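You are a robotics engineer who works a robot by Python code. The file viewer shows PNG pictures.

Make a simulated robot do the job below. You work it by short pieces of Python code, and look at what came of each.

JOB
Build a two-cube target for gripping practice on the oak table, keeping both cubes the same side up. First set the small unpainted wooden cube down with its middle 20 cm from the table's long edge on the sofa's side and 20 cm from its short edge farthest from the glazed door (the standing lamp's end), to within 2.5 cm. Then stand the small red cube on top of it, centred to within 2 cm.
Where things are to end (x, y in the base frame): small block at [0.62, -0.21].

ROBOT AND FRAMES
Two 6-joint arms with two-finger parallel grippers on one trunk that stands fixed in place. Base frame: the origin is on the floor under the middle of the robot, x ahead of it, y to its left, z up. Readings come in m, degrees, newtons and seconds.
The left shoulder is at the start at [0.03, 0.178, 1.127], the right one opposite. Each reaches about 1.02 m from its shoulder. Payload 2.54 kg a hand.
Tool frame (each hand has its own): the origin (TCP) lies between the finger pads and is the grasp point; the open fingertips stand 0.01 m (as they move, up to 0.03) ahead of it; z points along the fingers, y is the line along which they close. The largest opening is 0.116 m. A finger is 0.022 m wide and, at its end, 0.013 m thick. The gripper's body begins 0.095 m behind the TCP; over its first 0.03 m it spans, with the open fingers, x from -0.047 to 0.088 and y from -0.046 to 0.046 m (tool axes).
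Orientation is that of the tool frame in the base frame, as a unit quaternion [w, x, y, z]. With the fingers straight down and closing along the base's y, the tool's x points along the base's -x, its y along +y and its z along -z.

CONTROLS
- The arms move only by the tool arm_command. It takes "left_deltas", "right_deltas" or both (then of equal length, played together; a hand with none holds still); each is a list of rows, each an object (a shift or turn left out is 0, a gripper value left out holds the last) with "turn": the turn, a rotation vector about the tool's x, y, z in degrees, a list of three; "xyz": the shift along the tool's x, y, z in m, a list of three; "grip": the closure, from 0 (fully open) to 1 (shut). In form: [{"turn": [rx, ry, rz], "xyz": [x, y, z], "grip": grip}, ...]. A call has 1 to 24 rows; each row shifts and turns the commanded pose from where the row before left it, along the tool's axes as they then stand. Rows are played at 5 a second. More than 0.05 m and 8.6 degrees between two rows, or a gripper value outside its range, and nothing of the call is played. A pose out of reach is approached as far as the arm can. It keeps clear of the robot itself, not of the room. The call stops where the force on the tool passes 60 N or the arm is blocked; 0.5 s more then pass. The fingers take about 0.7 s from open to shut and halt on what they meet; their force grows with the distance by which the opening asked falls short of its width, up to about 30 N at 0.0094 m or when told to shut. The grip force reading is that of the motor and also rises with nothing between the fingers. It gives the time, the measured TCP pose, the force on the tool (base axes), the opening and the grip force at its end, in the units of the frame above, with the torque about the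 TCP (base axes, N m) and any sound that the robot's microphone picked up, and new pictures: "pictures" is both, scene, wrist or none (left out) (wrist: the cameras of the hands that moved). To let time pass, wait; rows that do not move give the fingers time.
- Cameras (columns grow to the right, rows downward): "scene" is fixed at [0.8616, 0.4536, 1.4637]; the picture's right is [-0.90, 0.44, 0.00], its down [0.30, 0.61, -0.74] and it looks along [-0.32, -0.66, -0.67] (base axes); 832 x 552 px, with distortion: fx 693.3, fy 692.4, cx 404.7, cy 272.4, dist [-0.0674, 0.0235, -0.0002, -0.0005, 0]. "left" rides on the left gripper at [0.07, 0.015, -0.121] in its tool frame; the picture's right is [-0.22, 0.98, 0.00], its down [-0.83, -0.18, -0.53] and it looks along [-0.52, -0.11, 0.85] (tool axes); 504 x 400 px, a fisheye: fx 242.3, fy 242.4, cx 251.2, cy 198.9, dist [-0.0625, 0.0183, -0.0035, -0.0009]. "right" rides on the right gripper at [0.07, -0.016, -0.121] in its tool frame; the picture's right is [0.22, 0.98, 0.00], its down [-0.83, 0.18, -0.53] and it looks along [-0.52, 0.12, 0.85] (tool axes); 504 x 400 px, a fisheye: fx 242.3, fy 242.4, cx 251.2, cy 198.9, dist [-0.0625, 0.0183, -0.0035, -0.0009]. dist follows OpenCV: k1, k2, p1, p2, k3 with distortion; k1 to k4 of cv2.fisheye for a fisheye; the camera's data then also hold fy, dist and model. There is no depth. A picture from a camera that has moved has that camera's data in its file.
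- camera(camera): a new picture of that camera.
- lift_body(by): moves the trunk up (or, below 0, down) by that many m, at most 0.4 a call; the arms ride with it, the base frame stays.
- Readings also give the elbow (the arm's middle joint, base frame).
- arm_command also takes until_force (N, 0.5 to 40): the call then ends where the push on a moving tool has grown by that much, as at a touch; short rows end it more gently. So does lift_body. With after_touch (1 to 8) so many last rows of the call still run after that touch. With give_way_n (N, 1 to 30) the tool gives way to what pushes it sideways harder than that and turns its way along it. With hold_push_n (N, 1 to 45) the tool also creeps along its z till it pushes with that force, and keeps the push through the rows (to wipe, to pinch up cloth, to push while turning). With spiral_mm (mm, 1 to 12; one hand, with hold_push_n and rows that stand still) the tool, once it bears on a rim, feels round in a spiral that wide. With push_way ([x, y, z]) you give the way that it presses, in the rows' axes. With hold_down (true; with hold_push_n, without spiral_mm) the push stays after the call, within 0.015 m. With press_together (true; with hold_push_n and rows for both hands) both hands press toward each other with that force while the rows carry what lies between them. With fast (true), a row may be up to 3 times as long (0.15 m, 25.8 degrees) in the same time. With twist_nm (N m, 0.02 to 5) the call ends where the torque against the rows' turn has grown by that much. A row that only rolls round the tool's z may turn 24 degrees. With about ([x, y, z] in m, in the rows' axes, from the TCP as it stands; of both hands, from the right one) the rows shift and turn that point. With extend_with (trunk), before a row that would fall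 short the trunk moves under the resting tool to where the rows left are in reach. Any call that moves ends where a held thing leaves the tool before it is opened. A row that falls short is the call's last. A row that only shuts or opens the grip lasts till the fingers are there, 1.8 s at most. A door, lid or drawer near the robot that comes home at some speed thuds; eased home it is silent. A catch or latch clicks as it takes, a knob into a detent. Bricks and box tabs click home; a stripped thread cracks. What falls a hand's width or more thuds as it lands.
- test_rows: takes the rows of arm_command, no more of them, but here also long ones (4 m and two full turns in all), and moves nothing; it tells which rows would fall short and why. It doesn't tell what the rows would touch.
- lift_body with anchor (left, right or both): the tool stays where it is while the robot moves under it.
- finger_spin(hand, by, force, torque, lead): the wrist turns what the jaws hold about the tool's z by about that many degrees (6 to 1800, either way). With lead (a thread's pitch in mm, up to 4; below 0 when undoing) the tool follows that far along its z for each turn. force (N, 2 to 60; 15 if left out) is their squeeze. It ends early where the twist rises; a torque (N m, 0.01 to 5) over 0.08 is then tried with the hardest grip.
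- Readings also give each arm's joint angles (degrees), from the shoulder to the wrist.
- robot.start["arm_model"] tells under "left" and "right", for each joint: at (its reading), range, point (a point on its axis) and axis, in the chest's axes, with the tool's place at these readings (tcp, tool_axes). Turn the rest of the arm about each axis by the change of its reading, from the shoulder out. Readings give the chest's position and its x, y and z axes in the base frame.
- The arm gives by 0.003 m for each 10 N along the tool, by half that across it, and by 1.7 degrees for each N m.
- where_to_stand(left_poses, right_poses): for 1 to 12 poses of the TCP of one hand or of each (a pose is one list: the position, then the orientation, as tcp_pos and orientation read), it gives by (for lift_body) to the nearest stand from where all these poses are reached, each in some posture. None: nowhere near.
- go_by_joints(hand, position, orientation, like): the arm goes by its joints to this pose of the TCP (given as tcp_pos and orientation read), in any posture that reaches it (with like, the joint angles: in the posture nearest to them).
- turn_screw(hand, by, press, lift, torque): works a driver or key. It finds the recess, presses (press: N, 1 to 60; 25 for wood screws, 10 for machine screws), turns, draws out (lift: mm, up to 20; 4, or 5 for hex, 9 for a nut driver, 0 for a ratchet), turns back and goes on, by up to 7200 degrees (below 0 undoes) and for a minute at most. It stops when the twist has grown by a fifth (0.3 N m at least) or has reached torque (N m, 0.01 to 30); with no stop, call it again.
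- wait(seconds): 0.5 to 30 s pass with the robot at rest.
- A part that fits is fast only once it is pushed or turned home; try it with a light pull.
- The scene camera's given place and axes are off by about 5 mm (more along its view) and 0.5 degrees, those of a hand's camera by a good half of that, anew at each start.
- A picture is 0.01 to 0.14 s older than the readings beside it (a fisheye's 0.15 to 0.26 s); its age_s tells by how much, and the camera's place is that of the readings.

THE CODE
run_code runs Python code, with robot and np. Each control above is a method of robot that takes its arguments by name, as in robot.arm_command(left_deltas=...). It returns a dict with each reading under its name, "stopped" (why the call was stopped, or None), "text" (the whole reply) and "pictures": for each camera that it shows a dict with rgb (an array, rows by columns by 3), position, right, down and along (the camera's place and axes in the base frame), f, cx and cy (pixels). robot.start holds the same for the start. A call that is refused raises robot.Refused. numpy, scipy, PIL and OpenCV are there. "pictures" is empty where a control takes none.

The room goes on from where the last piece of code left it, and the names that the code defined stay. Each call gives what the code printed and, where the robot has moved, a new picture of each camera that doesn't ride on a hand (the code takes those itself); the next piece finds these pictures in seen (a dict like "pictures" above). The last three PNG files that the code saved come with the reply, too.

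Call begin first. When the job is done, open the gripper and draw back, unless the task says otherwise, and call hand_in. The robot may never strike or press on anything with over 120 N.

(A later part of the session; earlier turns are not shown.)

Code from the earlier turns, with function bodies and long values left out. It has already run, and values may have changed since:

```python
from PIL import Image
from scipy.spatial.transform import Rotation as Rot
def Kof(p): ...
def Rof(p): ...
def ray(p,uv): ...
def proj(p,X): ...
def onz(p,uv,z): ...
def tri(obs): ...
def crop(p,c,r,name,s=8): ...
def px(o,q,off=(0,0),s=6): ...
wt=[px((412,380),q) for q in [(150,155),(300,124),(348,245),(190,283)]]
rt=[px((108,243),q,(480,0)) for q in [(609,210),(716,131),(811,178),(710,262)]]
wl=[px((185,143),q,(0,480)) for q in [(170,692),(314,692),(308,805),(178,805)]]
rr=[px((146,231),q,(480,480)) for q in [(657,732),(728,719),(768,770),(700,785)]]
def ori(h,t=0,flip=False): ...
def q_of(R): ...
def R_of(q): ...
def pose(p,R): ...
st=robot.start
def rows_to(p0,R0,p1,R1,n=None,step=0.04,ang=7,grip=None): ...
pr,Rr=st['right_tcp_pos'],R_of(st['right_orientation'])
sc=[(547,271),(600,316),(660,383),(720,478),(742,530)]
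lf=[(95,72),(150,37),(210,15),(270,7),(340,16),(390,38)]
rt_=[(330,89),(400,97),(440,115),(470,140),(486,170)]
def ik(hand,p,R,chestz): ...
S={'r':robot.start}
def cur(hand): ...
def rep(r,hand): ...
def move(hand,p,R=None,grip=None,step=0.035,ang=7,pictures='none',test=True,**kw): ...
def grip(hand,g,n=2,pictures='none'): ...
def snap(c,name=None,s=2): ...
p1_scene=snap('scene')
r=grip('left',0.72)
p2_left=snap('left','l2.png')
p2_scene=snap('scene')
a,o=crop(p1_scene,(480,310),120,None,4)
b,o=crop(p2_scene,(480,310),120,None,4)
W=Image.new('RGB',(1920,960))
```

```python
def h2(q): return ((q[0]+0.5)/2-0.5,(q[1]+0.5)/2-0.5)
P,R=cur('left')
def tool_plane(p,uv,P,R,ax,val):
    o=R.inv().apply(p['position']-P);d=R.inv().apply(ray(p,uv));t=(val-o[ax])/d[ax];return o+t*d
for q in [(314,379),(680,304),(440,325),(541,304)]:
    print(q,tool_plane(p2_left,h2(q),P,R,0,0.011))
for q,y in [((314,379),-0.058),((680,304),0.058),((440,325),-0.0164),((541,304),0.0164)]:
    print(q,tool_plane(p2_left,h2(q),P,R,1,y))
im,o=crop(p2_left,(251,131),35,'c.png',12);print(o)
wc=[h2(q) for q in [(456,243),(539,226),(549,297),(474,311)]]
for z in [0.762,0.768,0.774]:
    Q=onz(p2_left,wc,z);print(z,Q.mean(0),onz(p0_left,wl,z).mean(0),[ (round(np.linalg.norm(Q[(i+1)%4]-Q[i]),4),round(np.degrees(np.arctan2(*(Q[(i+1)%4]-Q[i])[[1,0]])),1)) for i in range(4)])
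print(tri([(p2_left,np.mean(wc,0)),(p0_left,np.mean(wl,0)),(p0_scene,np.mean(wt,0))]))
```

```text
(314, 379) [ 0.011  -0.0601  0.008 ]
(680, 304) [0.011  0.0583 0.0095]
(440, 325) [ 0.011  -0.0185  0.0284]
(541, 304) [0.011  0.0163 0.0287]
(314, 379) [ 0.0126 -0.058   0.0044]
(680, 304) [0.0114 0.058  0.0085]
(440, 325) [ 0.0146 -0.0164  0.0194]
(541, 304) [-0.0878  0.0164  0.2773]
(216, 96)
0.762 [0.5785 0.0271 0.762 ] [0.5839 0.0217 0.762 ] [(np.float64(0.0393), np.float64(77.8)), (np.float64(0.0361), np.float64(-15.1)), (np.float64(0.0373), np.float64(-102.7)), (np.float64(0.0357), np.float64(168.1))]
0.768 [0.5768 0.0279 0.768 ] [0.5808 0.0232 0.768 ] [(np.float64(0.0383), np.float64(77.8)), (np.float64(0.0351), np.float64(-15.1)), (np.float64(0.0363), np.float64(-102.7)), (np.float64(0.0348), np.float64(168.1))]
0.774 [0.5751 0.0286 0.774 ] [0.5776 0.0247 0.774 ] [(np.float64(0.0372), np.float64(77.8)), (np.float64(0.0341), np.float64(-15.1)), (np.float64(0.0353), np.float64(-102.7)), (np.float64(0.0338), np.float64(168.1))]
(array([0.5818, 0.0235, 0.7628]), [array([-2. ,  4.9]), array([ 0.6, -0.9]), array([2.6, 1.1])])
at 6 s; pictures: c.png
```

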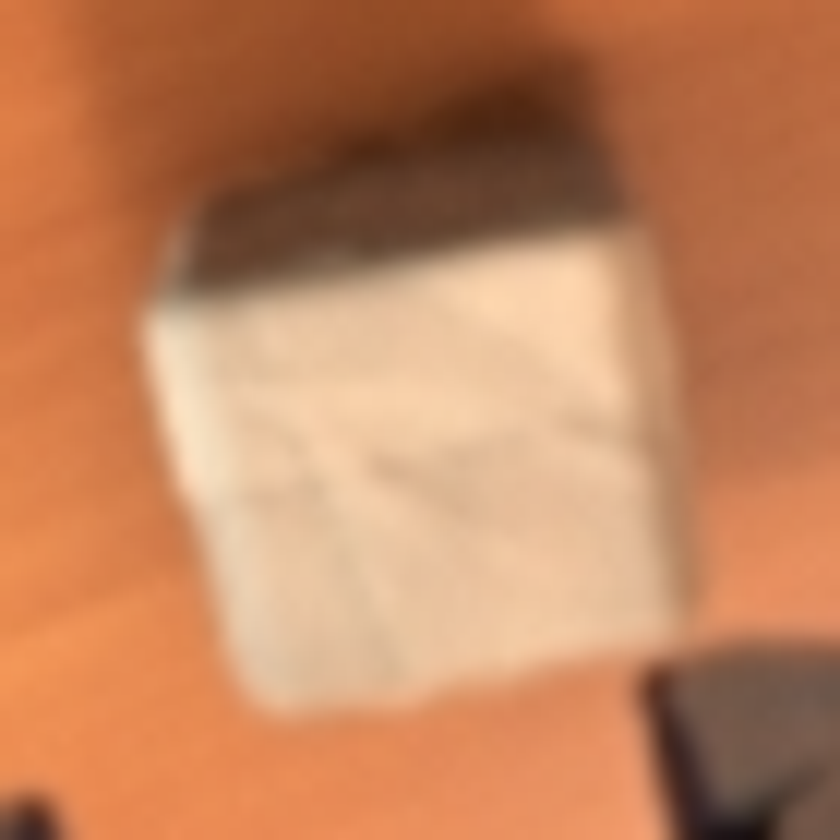

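```python
r=grip('left',0.35)
r=move('left',[0.577,0.027,0.815],ori(-12.5),step=0.02)
robot.wait(seconds=0.5)
p3_left=snap('left','l1.png');p3_scene=snap('scene');p3_right=snap('right','r1.png')
im,o=crop(p3_scene,(452,410),60,'c.png',8);print(o)
```

```text
t 7.2 stopped None pos [0.5814, 0.0237, 0.8616] q [0.001, 0.104, 0.995, 0.0] F [-0.7, 0.3, 0.1] open 0.0754 gf 0.1 J [-15.5, 48.1, 0.0, 141.0, 0.1, 89.6, 3.6] chest [0.0035, -0.0015, 1.1258]
t 8.4 stopped None pos [0.5751, 0.0274, 0.8157] q [0.002, 0.108, 0.994, 0.0] F [-0.1, -0.8, 0.0] open 0.0754 gf 0.0 J [-15.4, 53.4, 0.0, 147.1, 0.0, 89.6, 3.0] chest [0.0034, -0.0016, 1.1258]
(392, 350)
at 9 s; pictures: scene, l1.png, r1.png, c.png
```

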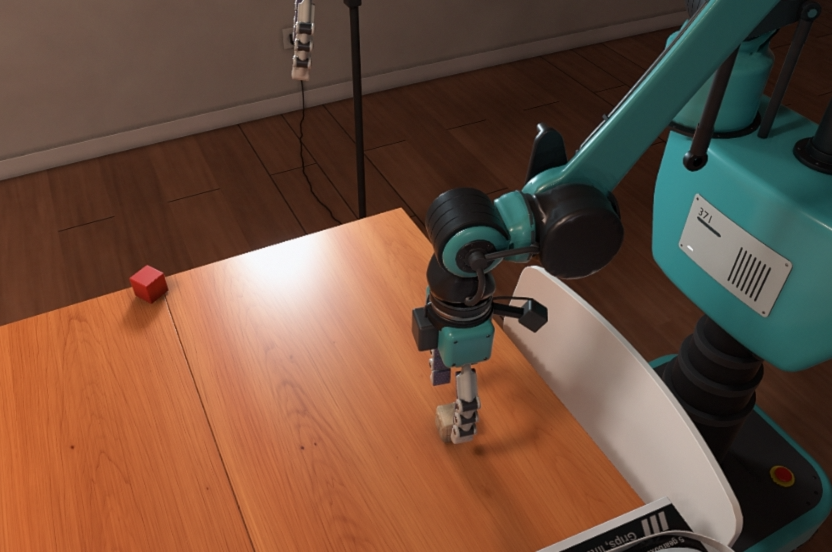

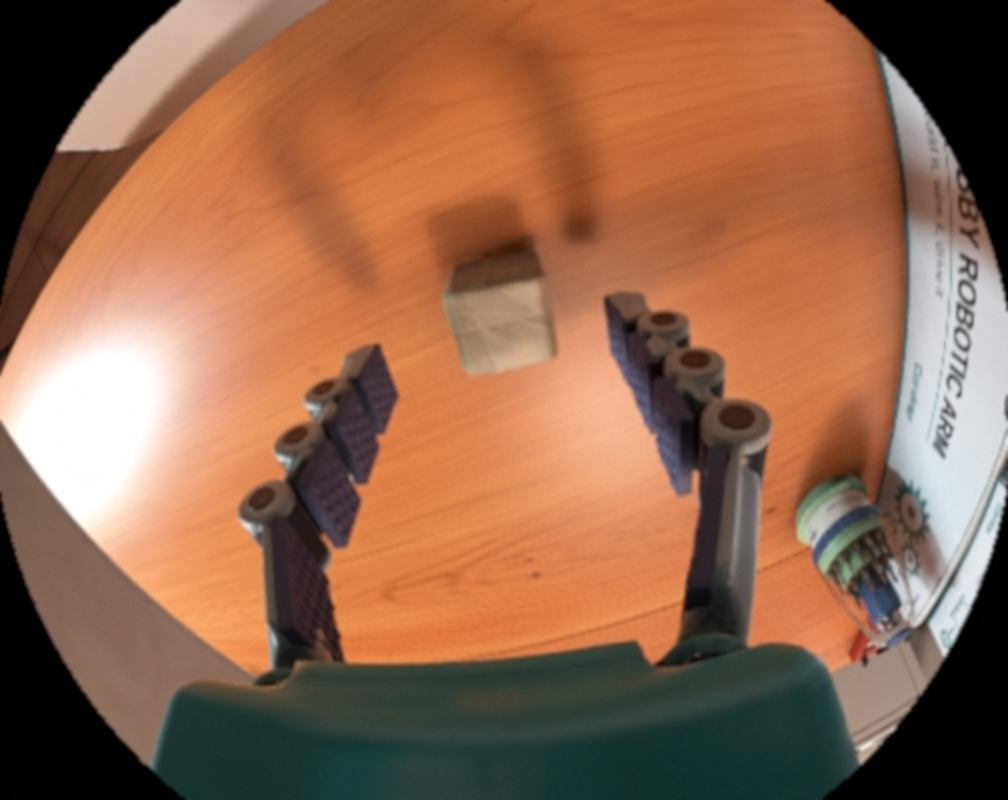

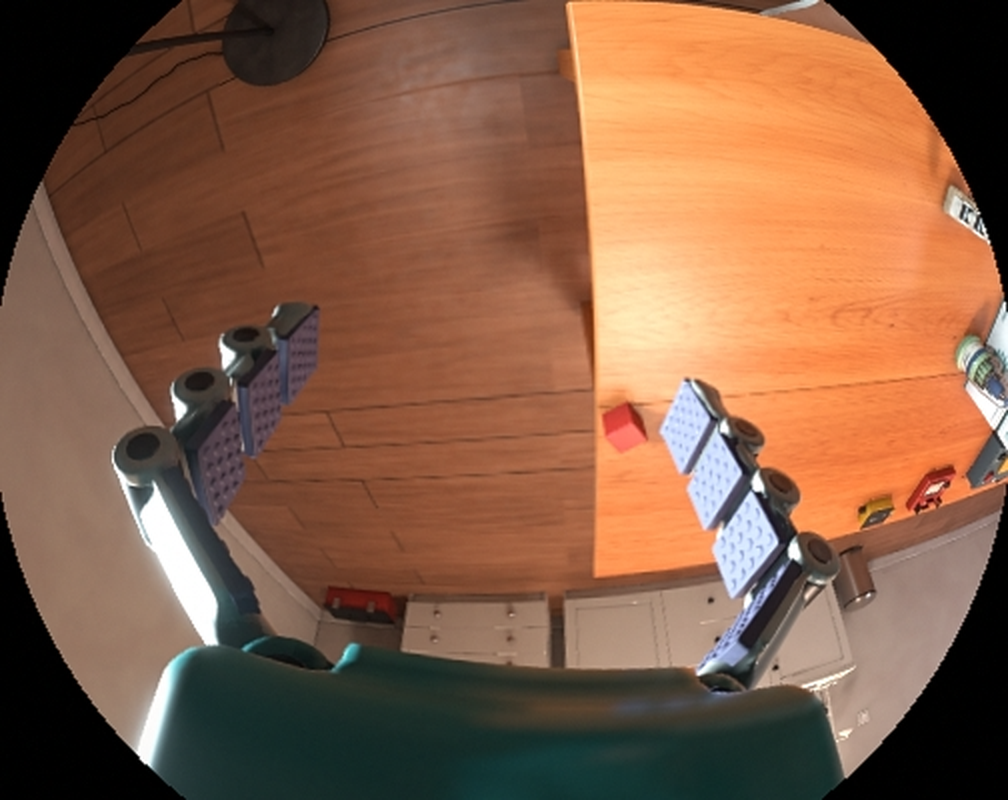

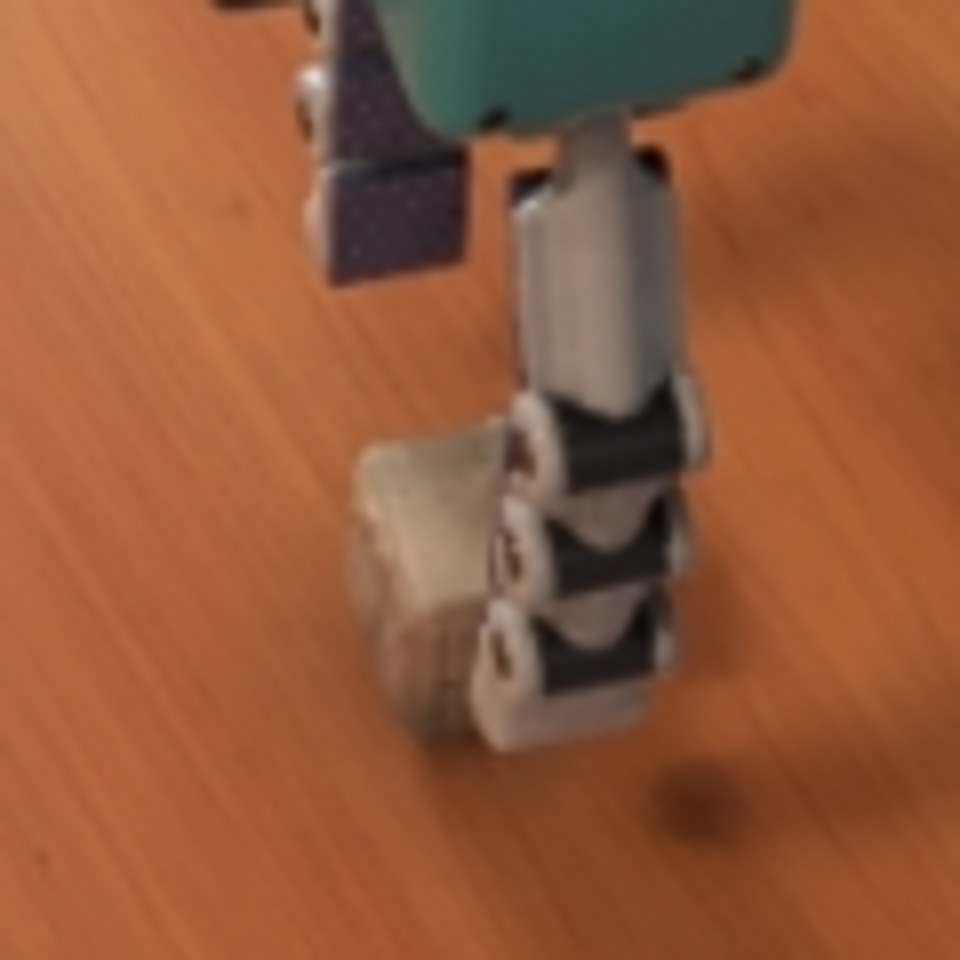

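```python
w3=[h2(q) for q in [(443,296),(545,275),(557,358),(468,377)]]
for z in [0.765,0.77,0.775,0.78]:
    Q=onz(p3_left,w3,z);print(z,Q.mean(0),onz(p2_left,wc,z).mean(0),onz(p0_left,wl,z).mean(0),onz(p0_scene,wt,z).mean(0),[ (round(float(np.linalg.norm(Q[(i+1)%4]-Q[i])),4),round(float(np.degrees(np.arctan2(*(Q[(i+1)%4]-Q[i])[[1,0]]))),1)) for i in range(4)])
print('knot',tri([(p0_left,(223.5,257)),(p2_left,h2((531,517))),(p3_left,h2((535,575)))]),tri([(p0_left,(223.5,257)),(p2_left,h2((531,517))),(p3_left,h2((535,575))),(p0_scene,(302,447.5))]))
print('bottom', [onz(p3_left,[h2((456,264)),h2((533,248))],z) for z in (0.735,0.745)], onz(p3_left,w3[:2],0.775))
print('corner',tri([(p0_right,(192,85)),(p3_right,h2((567,3))),(p0_scene,(401.5,207.5))]))
P,R=cur('left')
print('tip pred',proj(p3_scene,P+R.apply([[-0.011,-0.0377,0.023],[0.011,-0.0377,0.023]])),px((392,350),(331,287),s=8),px((392,350),(464,268),s=8))
for q in [(377,345),(605,297)]: print(q,tool_plane(p3_left,h2(q),P,R,0,0.011))
```

```text
0.765 [0.5803 0.0258 0.765 ] [0.5776 0.0275 0.765 ] [0.5824 0.0225 0.765 ] [0.5847 0.022  0.765 ] [(0.0394, 77.4), (0.0357, -14.9), (0.0373, -101.1), (0.0367, 168.4)]
0.77 [0.5782 0.0267 0.77  ] [0.5762 0.0281 0.77  ] [0.5797 0.0237 0.77  ] [0.5867 0.0251 0.77  ] [(0.0382, 77.4), (0.0347, -14.9), (0.0362, -101.1), (0.0356, 168.4)]
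0.775 [0.5762 0.0277 0.775 ] [0.5748 0.0287 0.775 ] [0.5771 0.0249 0.775 ] [0.5887 0.0282 0.775 ] [(0.0371, 77.4), (0.0336, -14.9), (0.0352, -101.1), (0.0346, 168.4)]
0.78 [0.5742 0.0286 0.78  ] [0.5734 0.0293 0.78  ] [0.5744 0.0261 0.78  ] [0.5907 0.0312 0.78  ] [(0.0359, 77.4), (0.0326, -14.9), (0.0341, -101.1), (0.0335, 168.4)]
knot (array([ 0.742 , -0.027 ,  0.7558]), [array([ 0.1, -0.2]), array([-0.2,  0.3]), array([0.2, 0. ])]) (array([ 0.7637, -0.0344,  0.7353]), [array([0.4, 0.3]), array([0. , 0.8]), array([ 0.4, -2.1]), array([-0.5, -1.5])])
bottom [array([[0.5558, 0.0146, 0.735 ],
       [0.5633, 0.0478, 0.735 ]]), array([[0.5536, 0.0167, 0.745 ],
       [0.5607, 0.0483, 0.745 ]])] [[0.5555 0.0135 0.775 ]
 [0.5637 0.0497 0.775 ]]
corner (array([ 0.4311, -0.4139,  0.7343]), [array([-0.5,  1.6]), array([-1.9,  3.9]), array([ 6.2, -0.5])])
tip pred [[445.415  377.4312]
 [462.4756 374.16  ]] (432.875, 385.375) (449.5, 383.0)
(377, 345) [ 0.011  -0.0407  0.0218]
(605, 297) [0.011  0.0367 0.0226]
at 9 s; pictures: none, as the robot has not moved
```

```python
r=grip('left',0.45)
r=move('left',[0.574,0.029,0.795],ori(-12.5),step=0.01)
p4_left=snap('left','l1.png')
r=robot.arm_command(left_deltas=[{'xyz':[0,0,0.0012]}]*24,until_force=3,pictures='none');S['r']=r;rep(r,'left')
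z_touch=r['left_tcp_pos'][2];print(r['text'][:400])
if r['stopped']:
    r=robot.arm_command(left_deltas=[{'xyz':[0,0,-0.005]}]*2,pictures='none');S['r']=r;rep(r,'left')
robot.wait(seconds=0.5)
p5_left=snap('left','l2.png');p5_scene=snap('scene')
im,o=crop(p5_scene,(452,410),60,'c.png',8);print(o)
```

```text
t 9.7 stopped None pos [0.5752, 0.0265, 0.8165] q [0.001, 0.108, 0.994, 0.001] F [-0.4, 0.1, 0.6] open 0.0633 gf 0.0 J [-15.5, 53.5, 0.0, 147.0, 0.0, 89.7, 3.1] chest [0.0035, -0.0016, 1.1258]
t 10.8 stopped None pos [0.576, 0.0295, 0.7925] q [0.0, 0.108, 0.994, -0.003] F [0.1, -0.7, 0.0] open 0.0633 gf 0.0 J [-15.1, 56.5, 0.0, 149.3, 0.3, 89.8, 2.6] chest [0.0035, -0.0016, 1.1258]
t 14.5 stopped stopped in row 16 (left hand): the force on the tool changed by as much as was asked; the commanded pose now lies on the row's line, as far along as the tool got pos [0.575, 0.0279, 0.7781] q [-0.001, 0.108, 0.994, -0.003] F [0.8, -0.1, -1.2] open 0.0633 gf 0.1 J [-15.1, 58.7, 0.0, 150.7, 0.4, 89.8, 2.7] chest [0.0035, -0.0016, 1.1257]
time: 14.5
left_tcp_pos: [0.575, 0.0279, 0.7781]
left_orientation: [-0.001, 0.108, 0.994, -0.003]
left_force: [0.8, -0.1, -1.2]
left_wrist_torque: [-0.02, 0.01, 0.0]
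left_opening: 0.0633
left_gripper_force: 0.1
left_joint angles: [-15.1, 58.7, 0.0, 150.7, 0.4, 89.8, 2.7]
left_elbow: [0.3203, 0.0988, 1.3114]
right_tcp_pos: [0.5599, -0.4702, 1.0338]
right_orientation: [0.083, 0.173, 0.981, -0.012]
r
t 15.5 stopped None pos [0.5749, 0.029, 0.7884] q [-0.001, 0.108, 0.994, -0.003] F [-0.2, -0.3, -0.6] open 0.0633 gf 0.0 J [-15.0, 57.3, 0.0, 149.8, 0.4, 89.9, 2.6] chest [0.0036, -0.0016, 1.1258]
(392, 350)
at 16 s; pictures: scene, l1.png, l2.png, c.png
```

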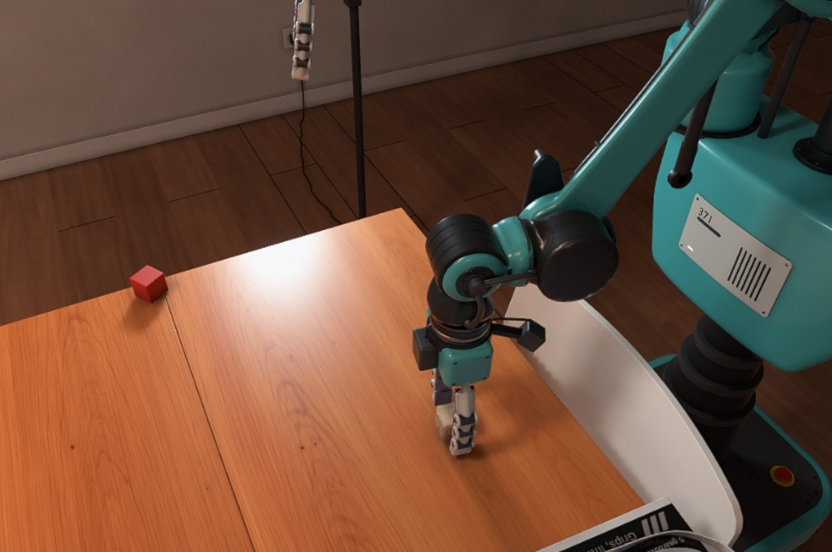

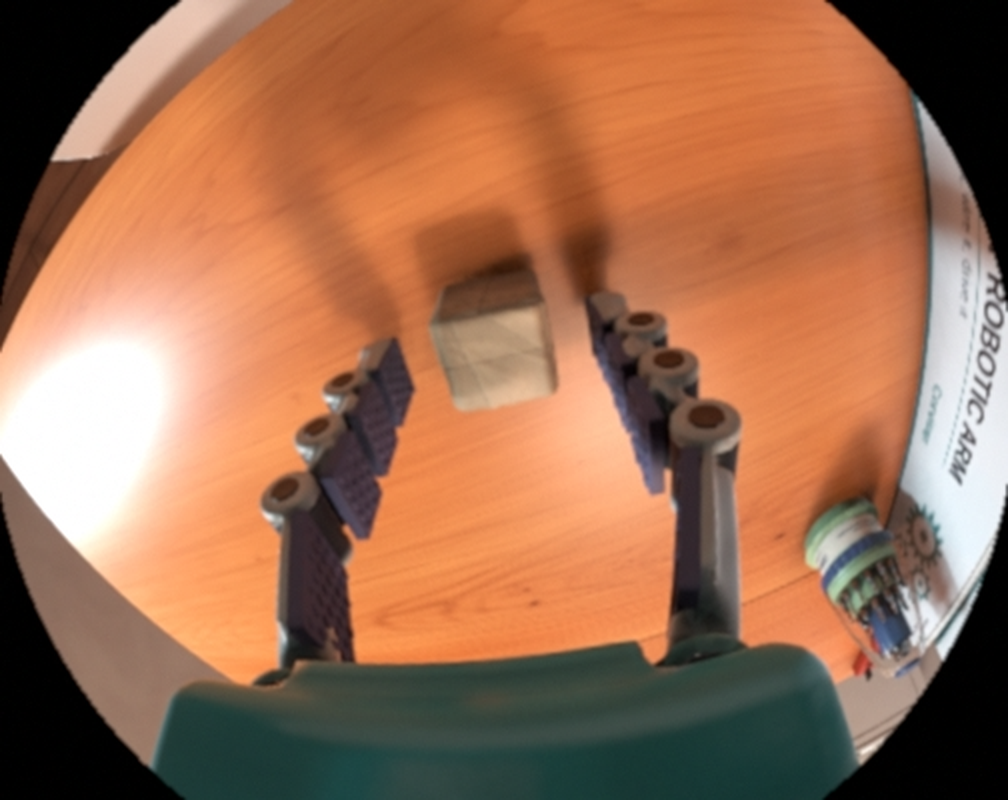

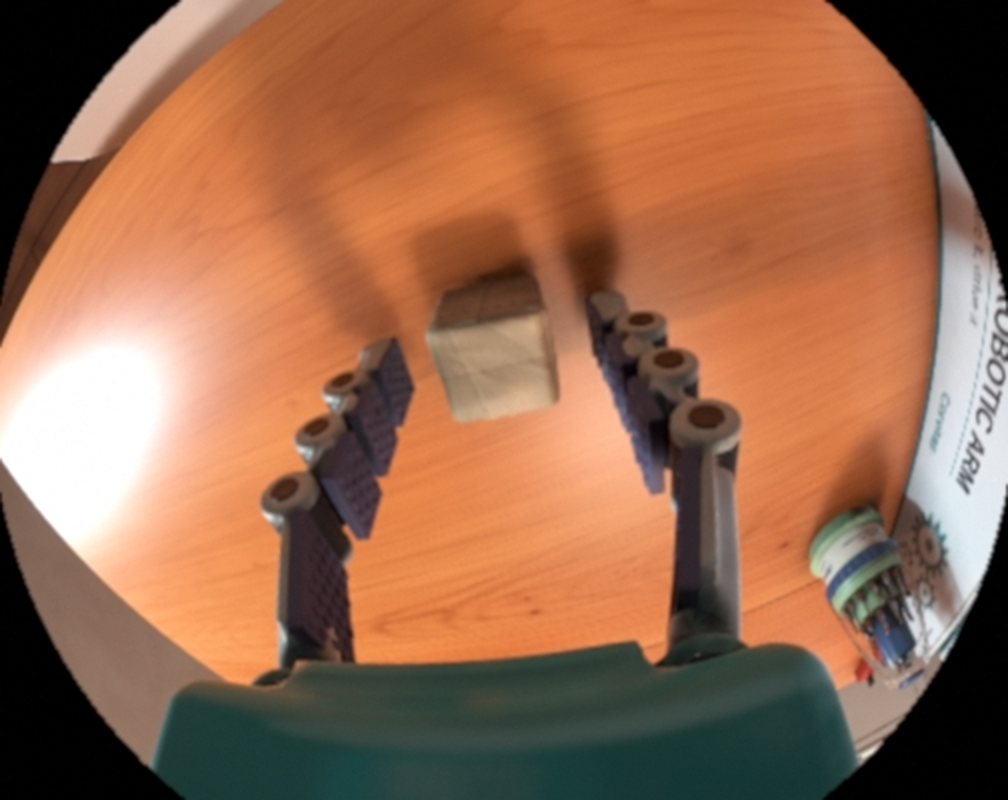

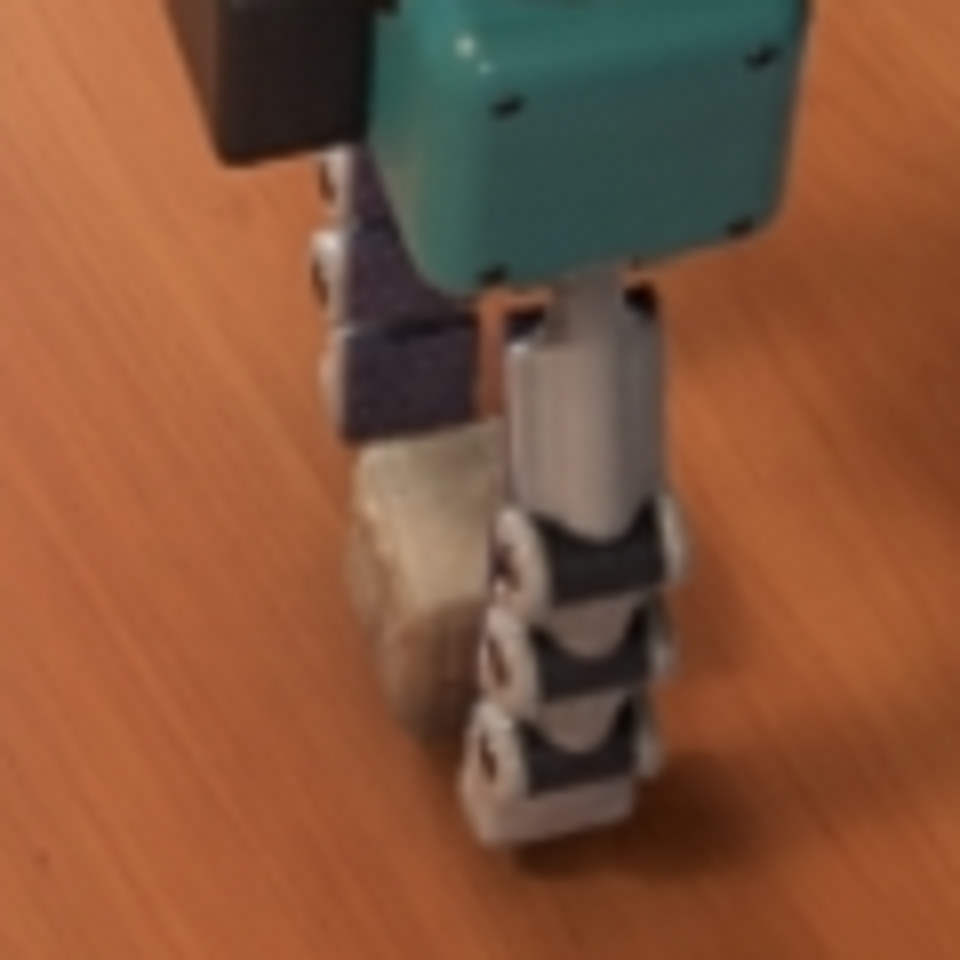

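```python
ZT=0.751
w5=[h2(q) for q in [(427,332),(547,311),(559,404),(456,421)]]
def desc(Q): return Q.mean(0),[ (round(float(np.linalg.norm(Q[(i+1)%4]-Q[i])),4),round(float(np.degrees(np.arctan2(*(Q[(i+1)%4]-Q[i])[[1,0]]))),1)) for i in range(4)]
P,R=cur('left')
for z in [0.78,0.785]:
    Q=onz(p5_left,w5,z);print(desc(Q),R.inv().apply(Q.mean(0)-P))
print('edges scene',onz(p0_scene,[(401.5,207.5),(0,326),(200,266),(503,326),(643,502)],ZT))
print('edges right',onz(p0_right,[(192,85),(177,250),(178,320),(309,107),(420,155)],ZT))
print('edges right3',onz(p3_right,[h2(q) for q in [(570,3),(592,250),(597,450),(596,577),(700,5)]],ZT))
print('edges left',onz(p0_left,[(34,166.5),(170,98),(320,65),(90,262)],ZT))
print('red',desc(onz(p0_right,rr,0.786)),desc(onz(p0_scene,rt,0.786)))
```

```text
(array([0.5735, 0.0284, 0.78  ]), [(0.0359, 75.8), (0.0324, -15.6), (0.0341, -103.4), (0.0329, 167.6)]) [ 0.0012 -0.0009  0.0084]
(array([0.5711, 0.0296, 0.785 ]), [(0.0346, 75.8), (0.0311, -15.6), (0.0328, -103.4), (0.0316, 167.6)]) [ 0.0039 -0.0002  0.0034]
edges scene [[ 0.4511 -0.3972  0.751 ]
 [ 1.0891 -0.3999  0.751 ]
 [ 0.7965 -0.4002  0.751 ]
 [ 0.4432 -0.086   0.751 ]
 [ 0.4457  0.2173  0.751 ]]
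edges right [[ 0.426  -0.4098  0.751 ]
 [ 0.8004 -0.4092  0.751 ]
 [ 1.1727 -0.4113  0.751 ]
 [ 0.4222 -0.2111  0.751 ]
 [ 0.4332  0.0666  0.751 ]]
edges right3 [[ 0.426  -0.4094  0.751 ]
 [ 0.6475 -0.4113  0.751 ]
 [ 0.9067 -0.4109  0.751 ]
 [ 1.249  -0.406   0.751 ]
 [ 0.4233 -0.3053  0.751 ]]
edges left [[ 0.4282 -0.4133  0.751 ]
 [ 0.4234 -0.0228  0.751 ]
 [ 0.4218  0.2002  0.751 ]
 [ 0.7256 -0.4131  0.751 ]]
red (array([ 0.8505, -0.3828,  0.786 ]), [(0.0346, 121.6), (0.0333, 31.7), (0.035, -54.7), (0.0356, -148.9)]) (array([ 0.8758, -0.3738,  0.786 ]), [(0.0341, -148.7), (0.0331, 122.6), (0.0342, 34.6), (0.0351, -57.5)])
at 16 s; pictures: none, as the robot has not moved
```

```python
r=move('left',[0.573,0.029,0.7855],ori(-13.5),step=0.01)
r=robot.arm_command(left_deltas=[{'grip':g} for g in (0.55,0.62,0.68,0.73,0.78,0.8,0.8,0.8)],pictures='none');S['r']=r;rep(r,'left')
Pg,Rg=cur('left')
p6_left=snap('left','l1.png')
if 0.025<r['left_opening']<0.04:
    r=move('left',Pg+[0,0,0.05],ori(-13.5),step=0.0125)
    robot.wait(seconds=0.5)
    p7_left=snap('left','l2.png')
```

```text
t 16.7 stopped None pos [0.5725, 0.0297, 0.7856] q [0.0, 0.12, 0.993, 0.0] F [-0.1, 0.8, -0.6] open 0.0633 gf 0.1 J [-15.3, 57.6, 0.0, 150.4, -0.1, 89.8, 1.5] chest [0.0035, -0.0015, 1.1258]
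t 19.3 stopped None pos [0.5724, 0.0297, 0.7859] q [0.001, 0.121, 0.993, 0.001] F [0.0, 1.1, 1.1] open 0.0356 gf 29.4 J [-15.3, 57.5, 0.0, 150.5, -0.1, 89.7, 1.5] chest [0.0034, -0.0015, 1.1258]
t 20.7 stopped None pos [0.5722, 0.0283, 0.8333] q [0.0, 0.116, 0.993, 0.001] F [0.0, 0.1, -0.3] open 0.0356 gf 29.8 J [-15.4, 50.8, 0.0, 145.5, -0.2, 89.9, 2.0] chest [0.0033, -0.0016, 1.1258]
at 21 s; pictures: scene, l1.png, l2.png
```

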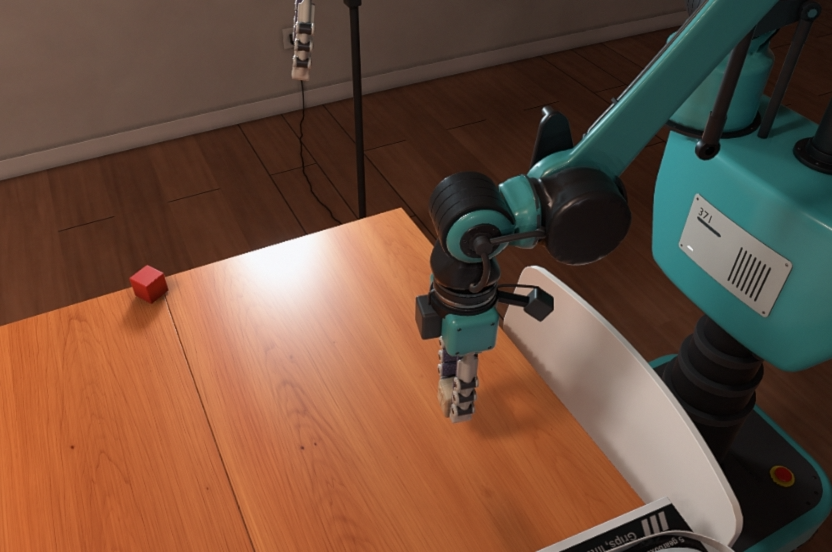

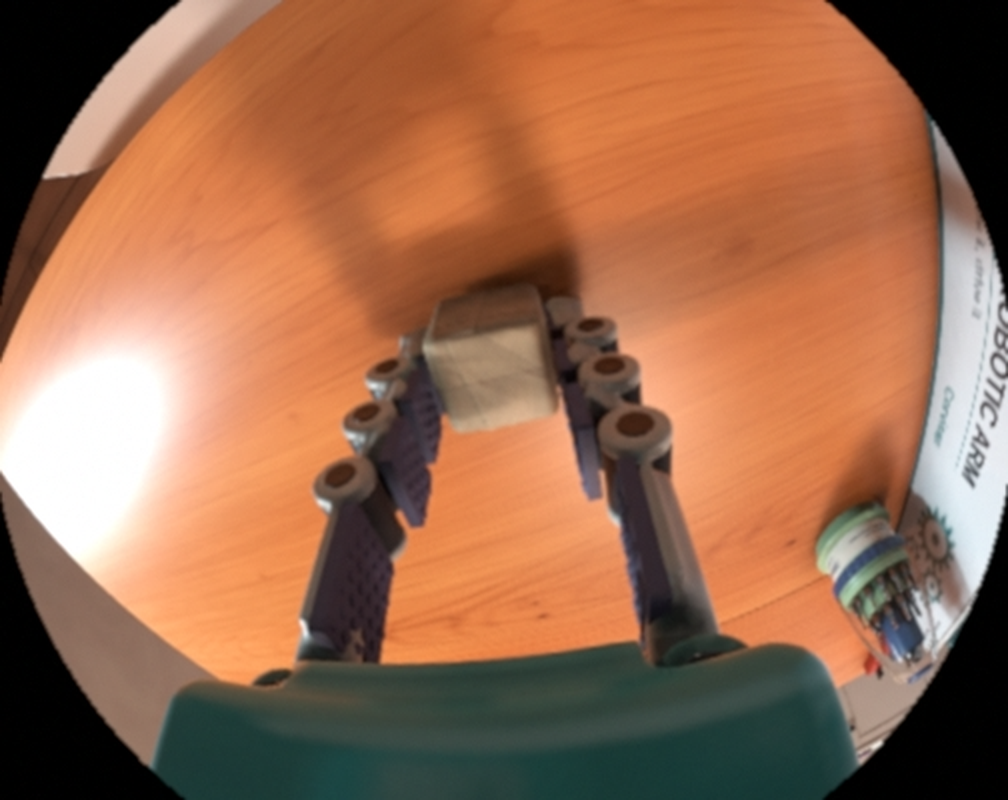

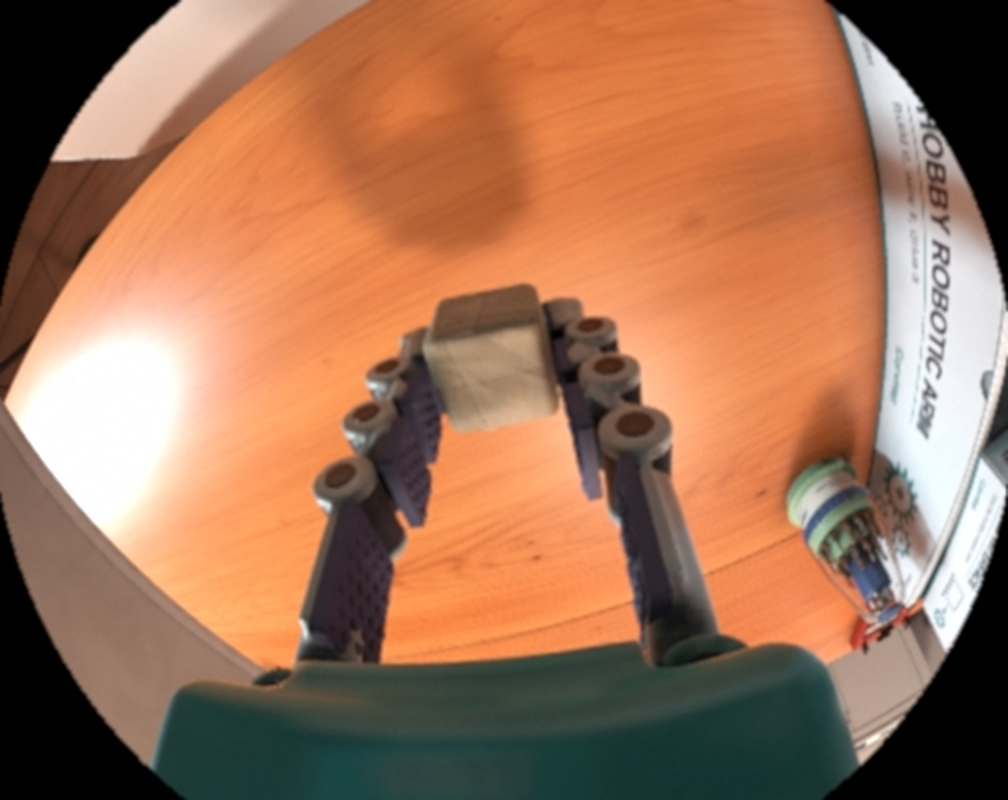

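```python
r=move('left',[0.6225,-0.21,0.833],ori(0),step=0.025)
r=move('left',[0.6225,-0.21,0.797],ori(0),step=0.01)
r=robot.arm_command(left_deltas=[{'xyz':[0,0,0.001]}]*18,until_force=2.5,pictures='none');S['r']=r;rep(r,'left')
r=robot.wait(seconds=0.6);S['r']=r;rep(r,'left')
p8_left=snap('left','l1.png');p8_right=snap('right','r1.png')
```

```text
t 23.8 stopped None pos [0.6247, -0.209, 0.8358] q [0.002, 0.002, 1.0, -0.002] F [-0.1, -1.0, -0.1] open 0.0356 gf 29.8 J [-33.2, 68.2, 0.0, 122.3, 0.0, 89.5, 32.9] chest [0.004, -0.0024, 1.1252]
t 25.1 stopped None pos [0.6196, -0.2095, 0.7967] q [-0.002, -0.001, 1.0, 0.002] F [0.1, 0.0, 0.0] open 0.0356 gf 30.0 J [-33.3, 72.6, 0.0, 125.2, 0.1, 90.1, 33.5] chest [0.0042, -0.0027, 1.1251]
t 28.3 stopped stopped in row 14 (left hand): the force on the tool changed by as much as was asked; the commanded pose now lies on the row's line, as far along as the tool got pos [0.6221, -0.2097, 0.7862] q [-0.002, -0.001, 1.0, 0.002] F [0.3, 0.3, 0.4] open 0.0356 gf 29.2 J [-33.3, 74.0, 0.0, 125.7, 0.1, 90.1, 33.5] chest [0.004, -0.0026, 1.1251]
t 28.9 stopped None pos [0.6221, -0.2097, 0.7862] q [-0.002, -0.001, 1.0, 0.002] F [-0.3, -0.3, -0.4] open 0.0356 gf 29.9 J [-33.3, 74.0, 0.0, 125.7, 0.1, 90.1, 33.5] chest [0.0041, -0.0026, 1.1252]
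at 29 s; pictures: scene, l1.png, r1.png
```

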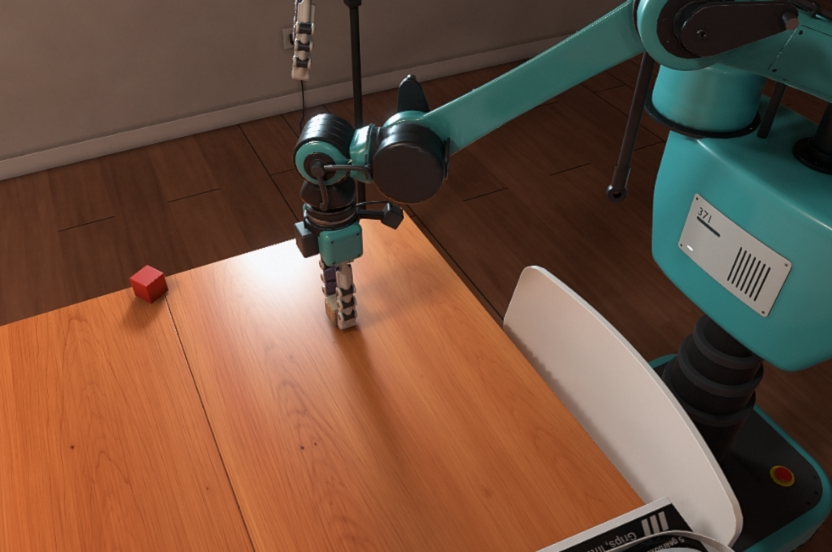

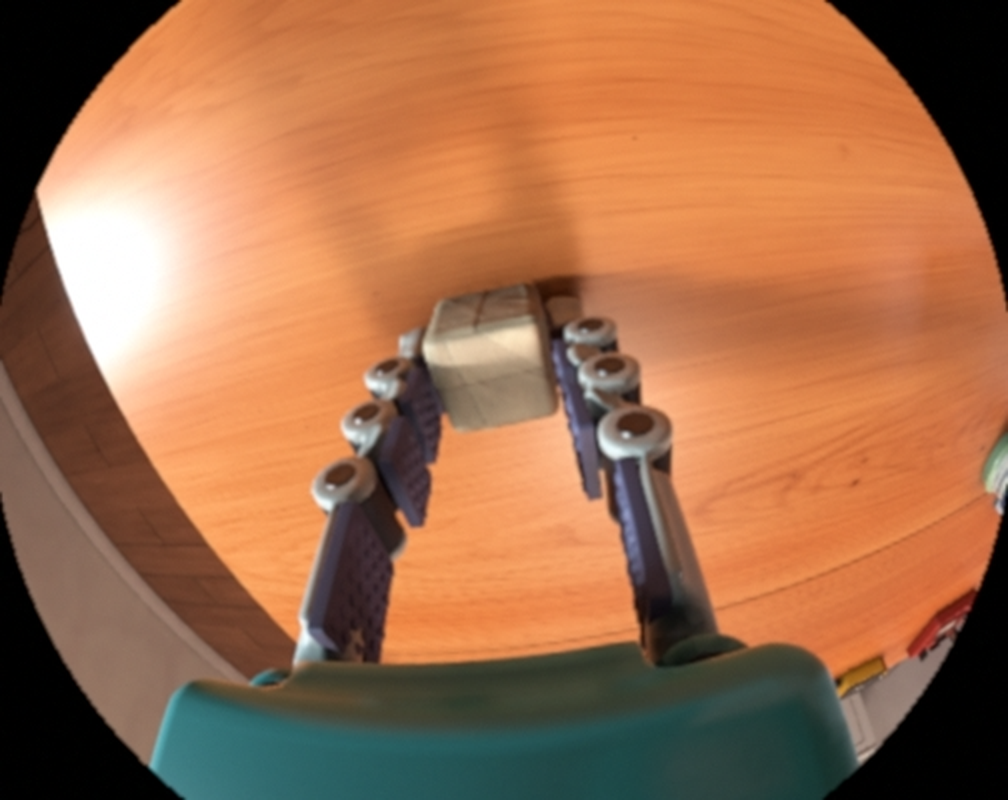

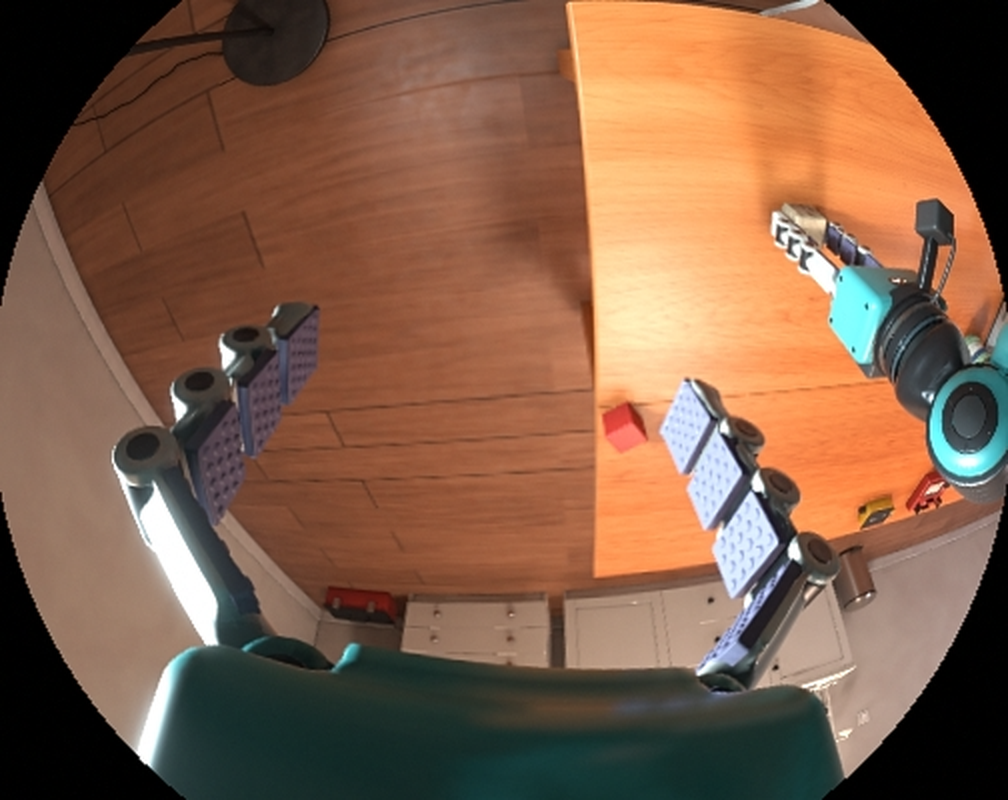

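```python
r=robot.arm_command(left_deltas=[{'grip':g} for g in (0.73,0.68,0.62,0.52,0.4,0.35,0.35)],pictures='none');S['r']=r;rep(r,'left')
P,R=cur('left')
r=move('left',P+[0,0,0.08],step=0.016)
robot.wait(seconds=0.5)
p9_left=snap('left','l1.png')
r=move('left',[0.55,-0.05,1.0],ori(-10))
r=move('left',[0.47,0.15,1.13],ori(0))
robot.wait(seconds=0.5)
p9_right=snap('right','r1.png');p9_scene=snap('scene')
a,o=crop(p9_right,(312,213),25,None,12);print(o)
b,o=crop(p9_right,(402,110),25,None,12);print(o)
c,o=crop(p9_scene,(338,310),25,None,12);print(o)
W=Image.new('RGB',(1800,600));W.paste(a,(0,0));W.paste(b,(600,0));W.paste(c,(1200,0));W.save('c.png')
```

```text
t 31.0 stopped None pos [0.6219, -0.2094, 0.786] q [-0.002, -0.001, 1.0, 0.003] F [-0.3, 0.0, 0.7] open 0.0755 gf 0.0 J [-33.3, 74.0, 0.0, 125.8, 0.0, 90.1, 33.5] chest [0.004, -0.0026, 1.1252]
t 32.5 stopped None pos [0.6208, -0.2098, 0.8636] q [-0.002, -0.001, 1.0, 0.003] F [-0.3, 0.7, 0.4] open 0.0755 gf 0.1 J [-33.3, 65.1, 0.0, 119.9, 0.0, 90.1, 33.5] chest [0.0039, -0.0026, 1.1252]
t 35.2 stopped None pos [0.5512, -0.0494, 1.0007] q [-0.003, 0.083, 0.997, -0.002] F [0.3, 0.1, 0.4] open 0.0755 gf 0.1 J [-23.4, 32.3, 0.0, 122.6, 0.4, 90.0, 13.8] chest [0.0037, -0.0021, 1.1251]
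t 37.8 stopped None pos [0.4679, 0.1505, 1.1276] q [0.001, 0.004, 1.0, -0.001] F [-0.1, -0.8, 0.4] open 0.0755 gf 0.0 J [-3.4, 4.1, 0.0, 108.5, 0.2, 89.6, 2.9] chest [0.0035, -0.0008, 1.1256]
(287, 188)
(377, 85)
(313, 285)
at 38 s; pictures: scene, l1.png, r1.png, c.png
```

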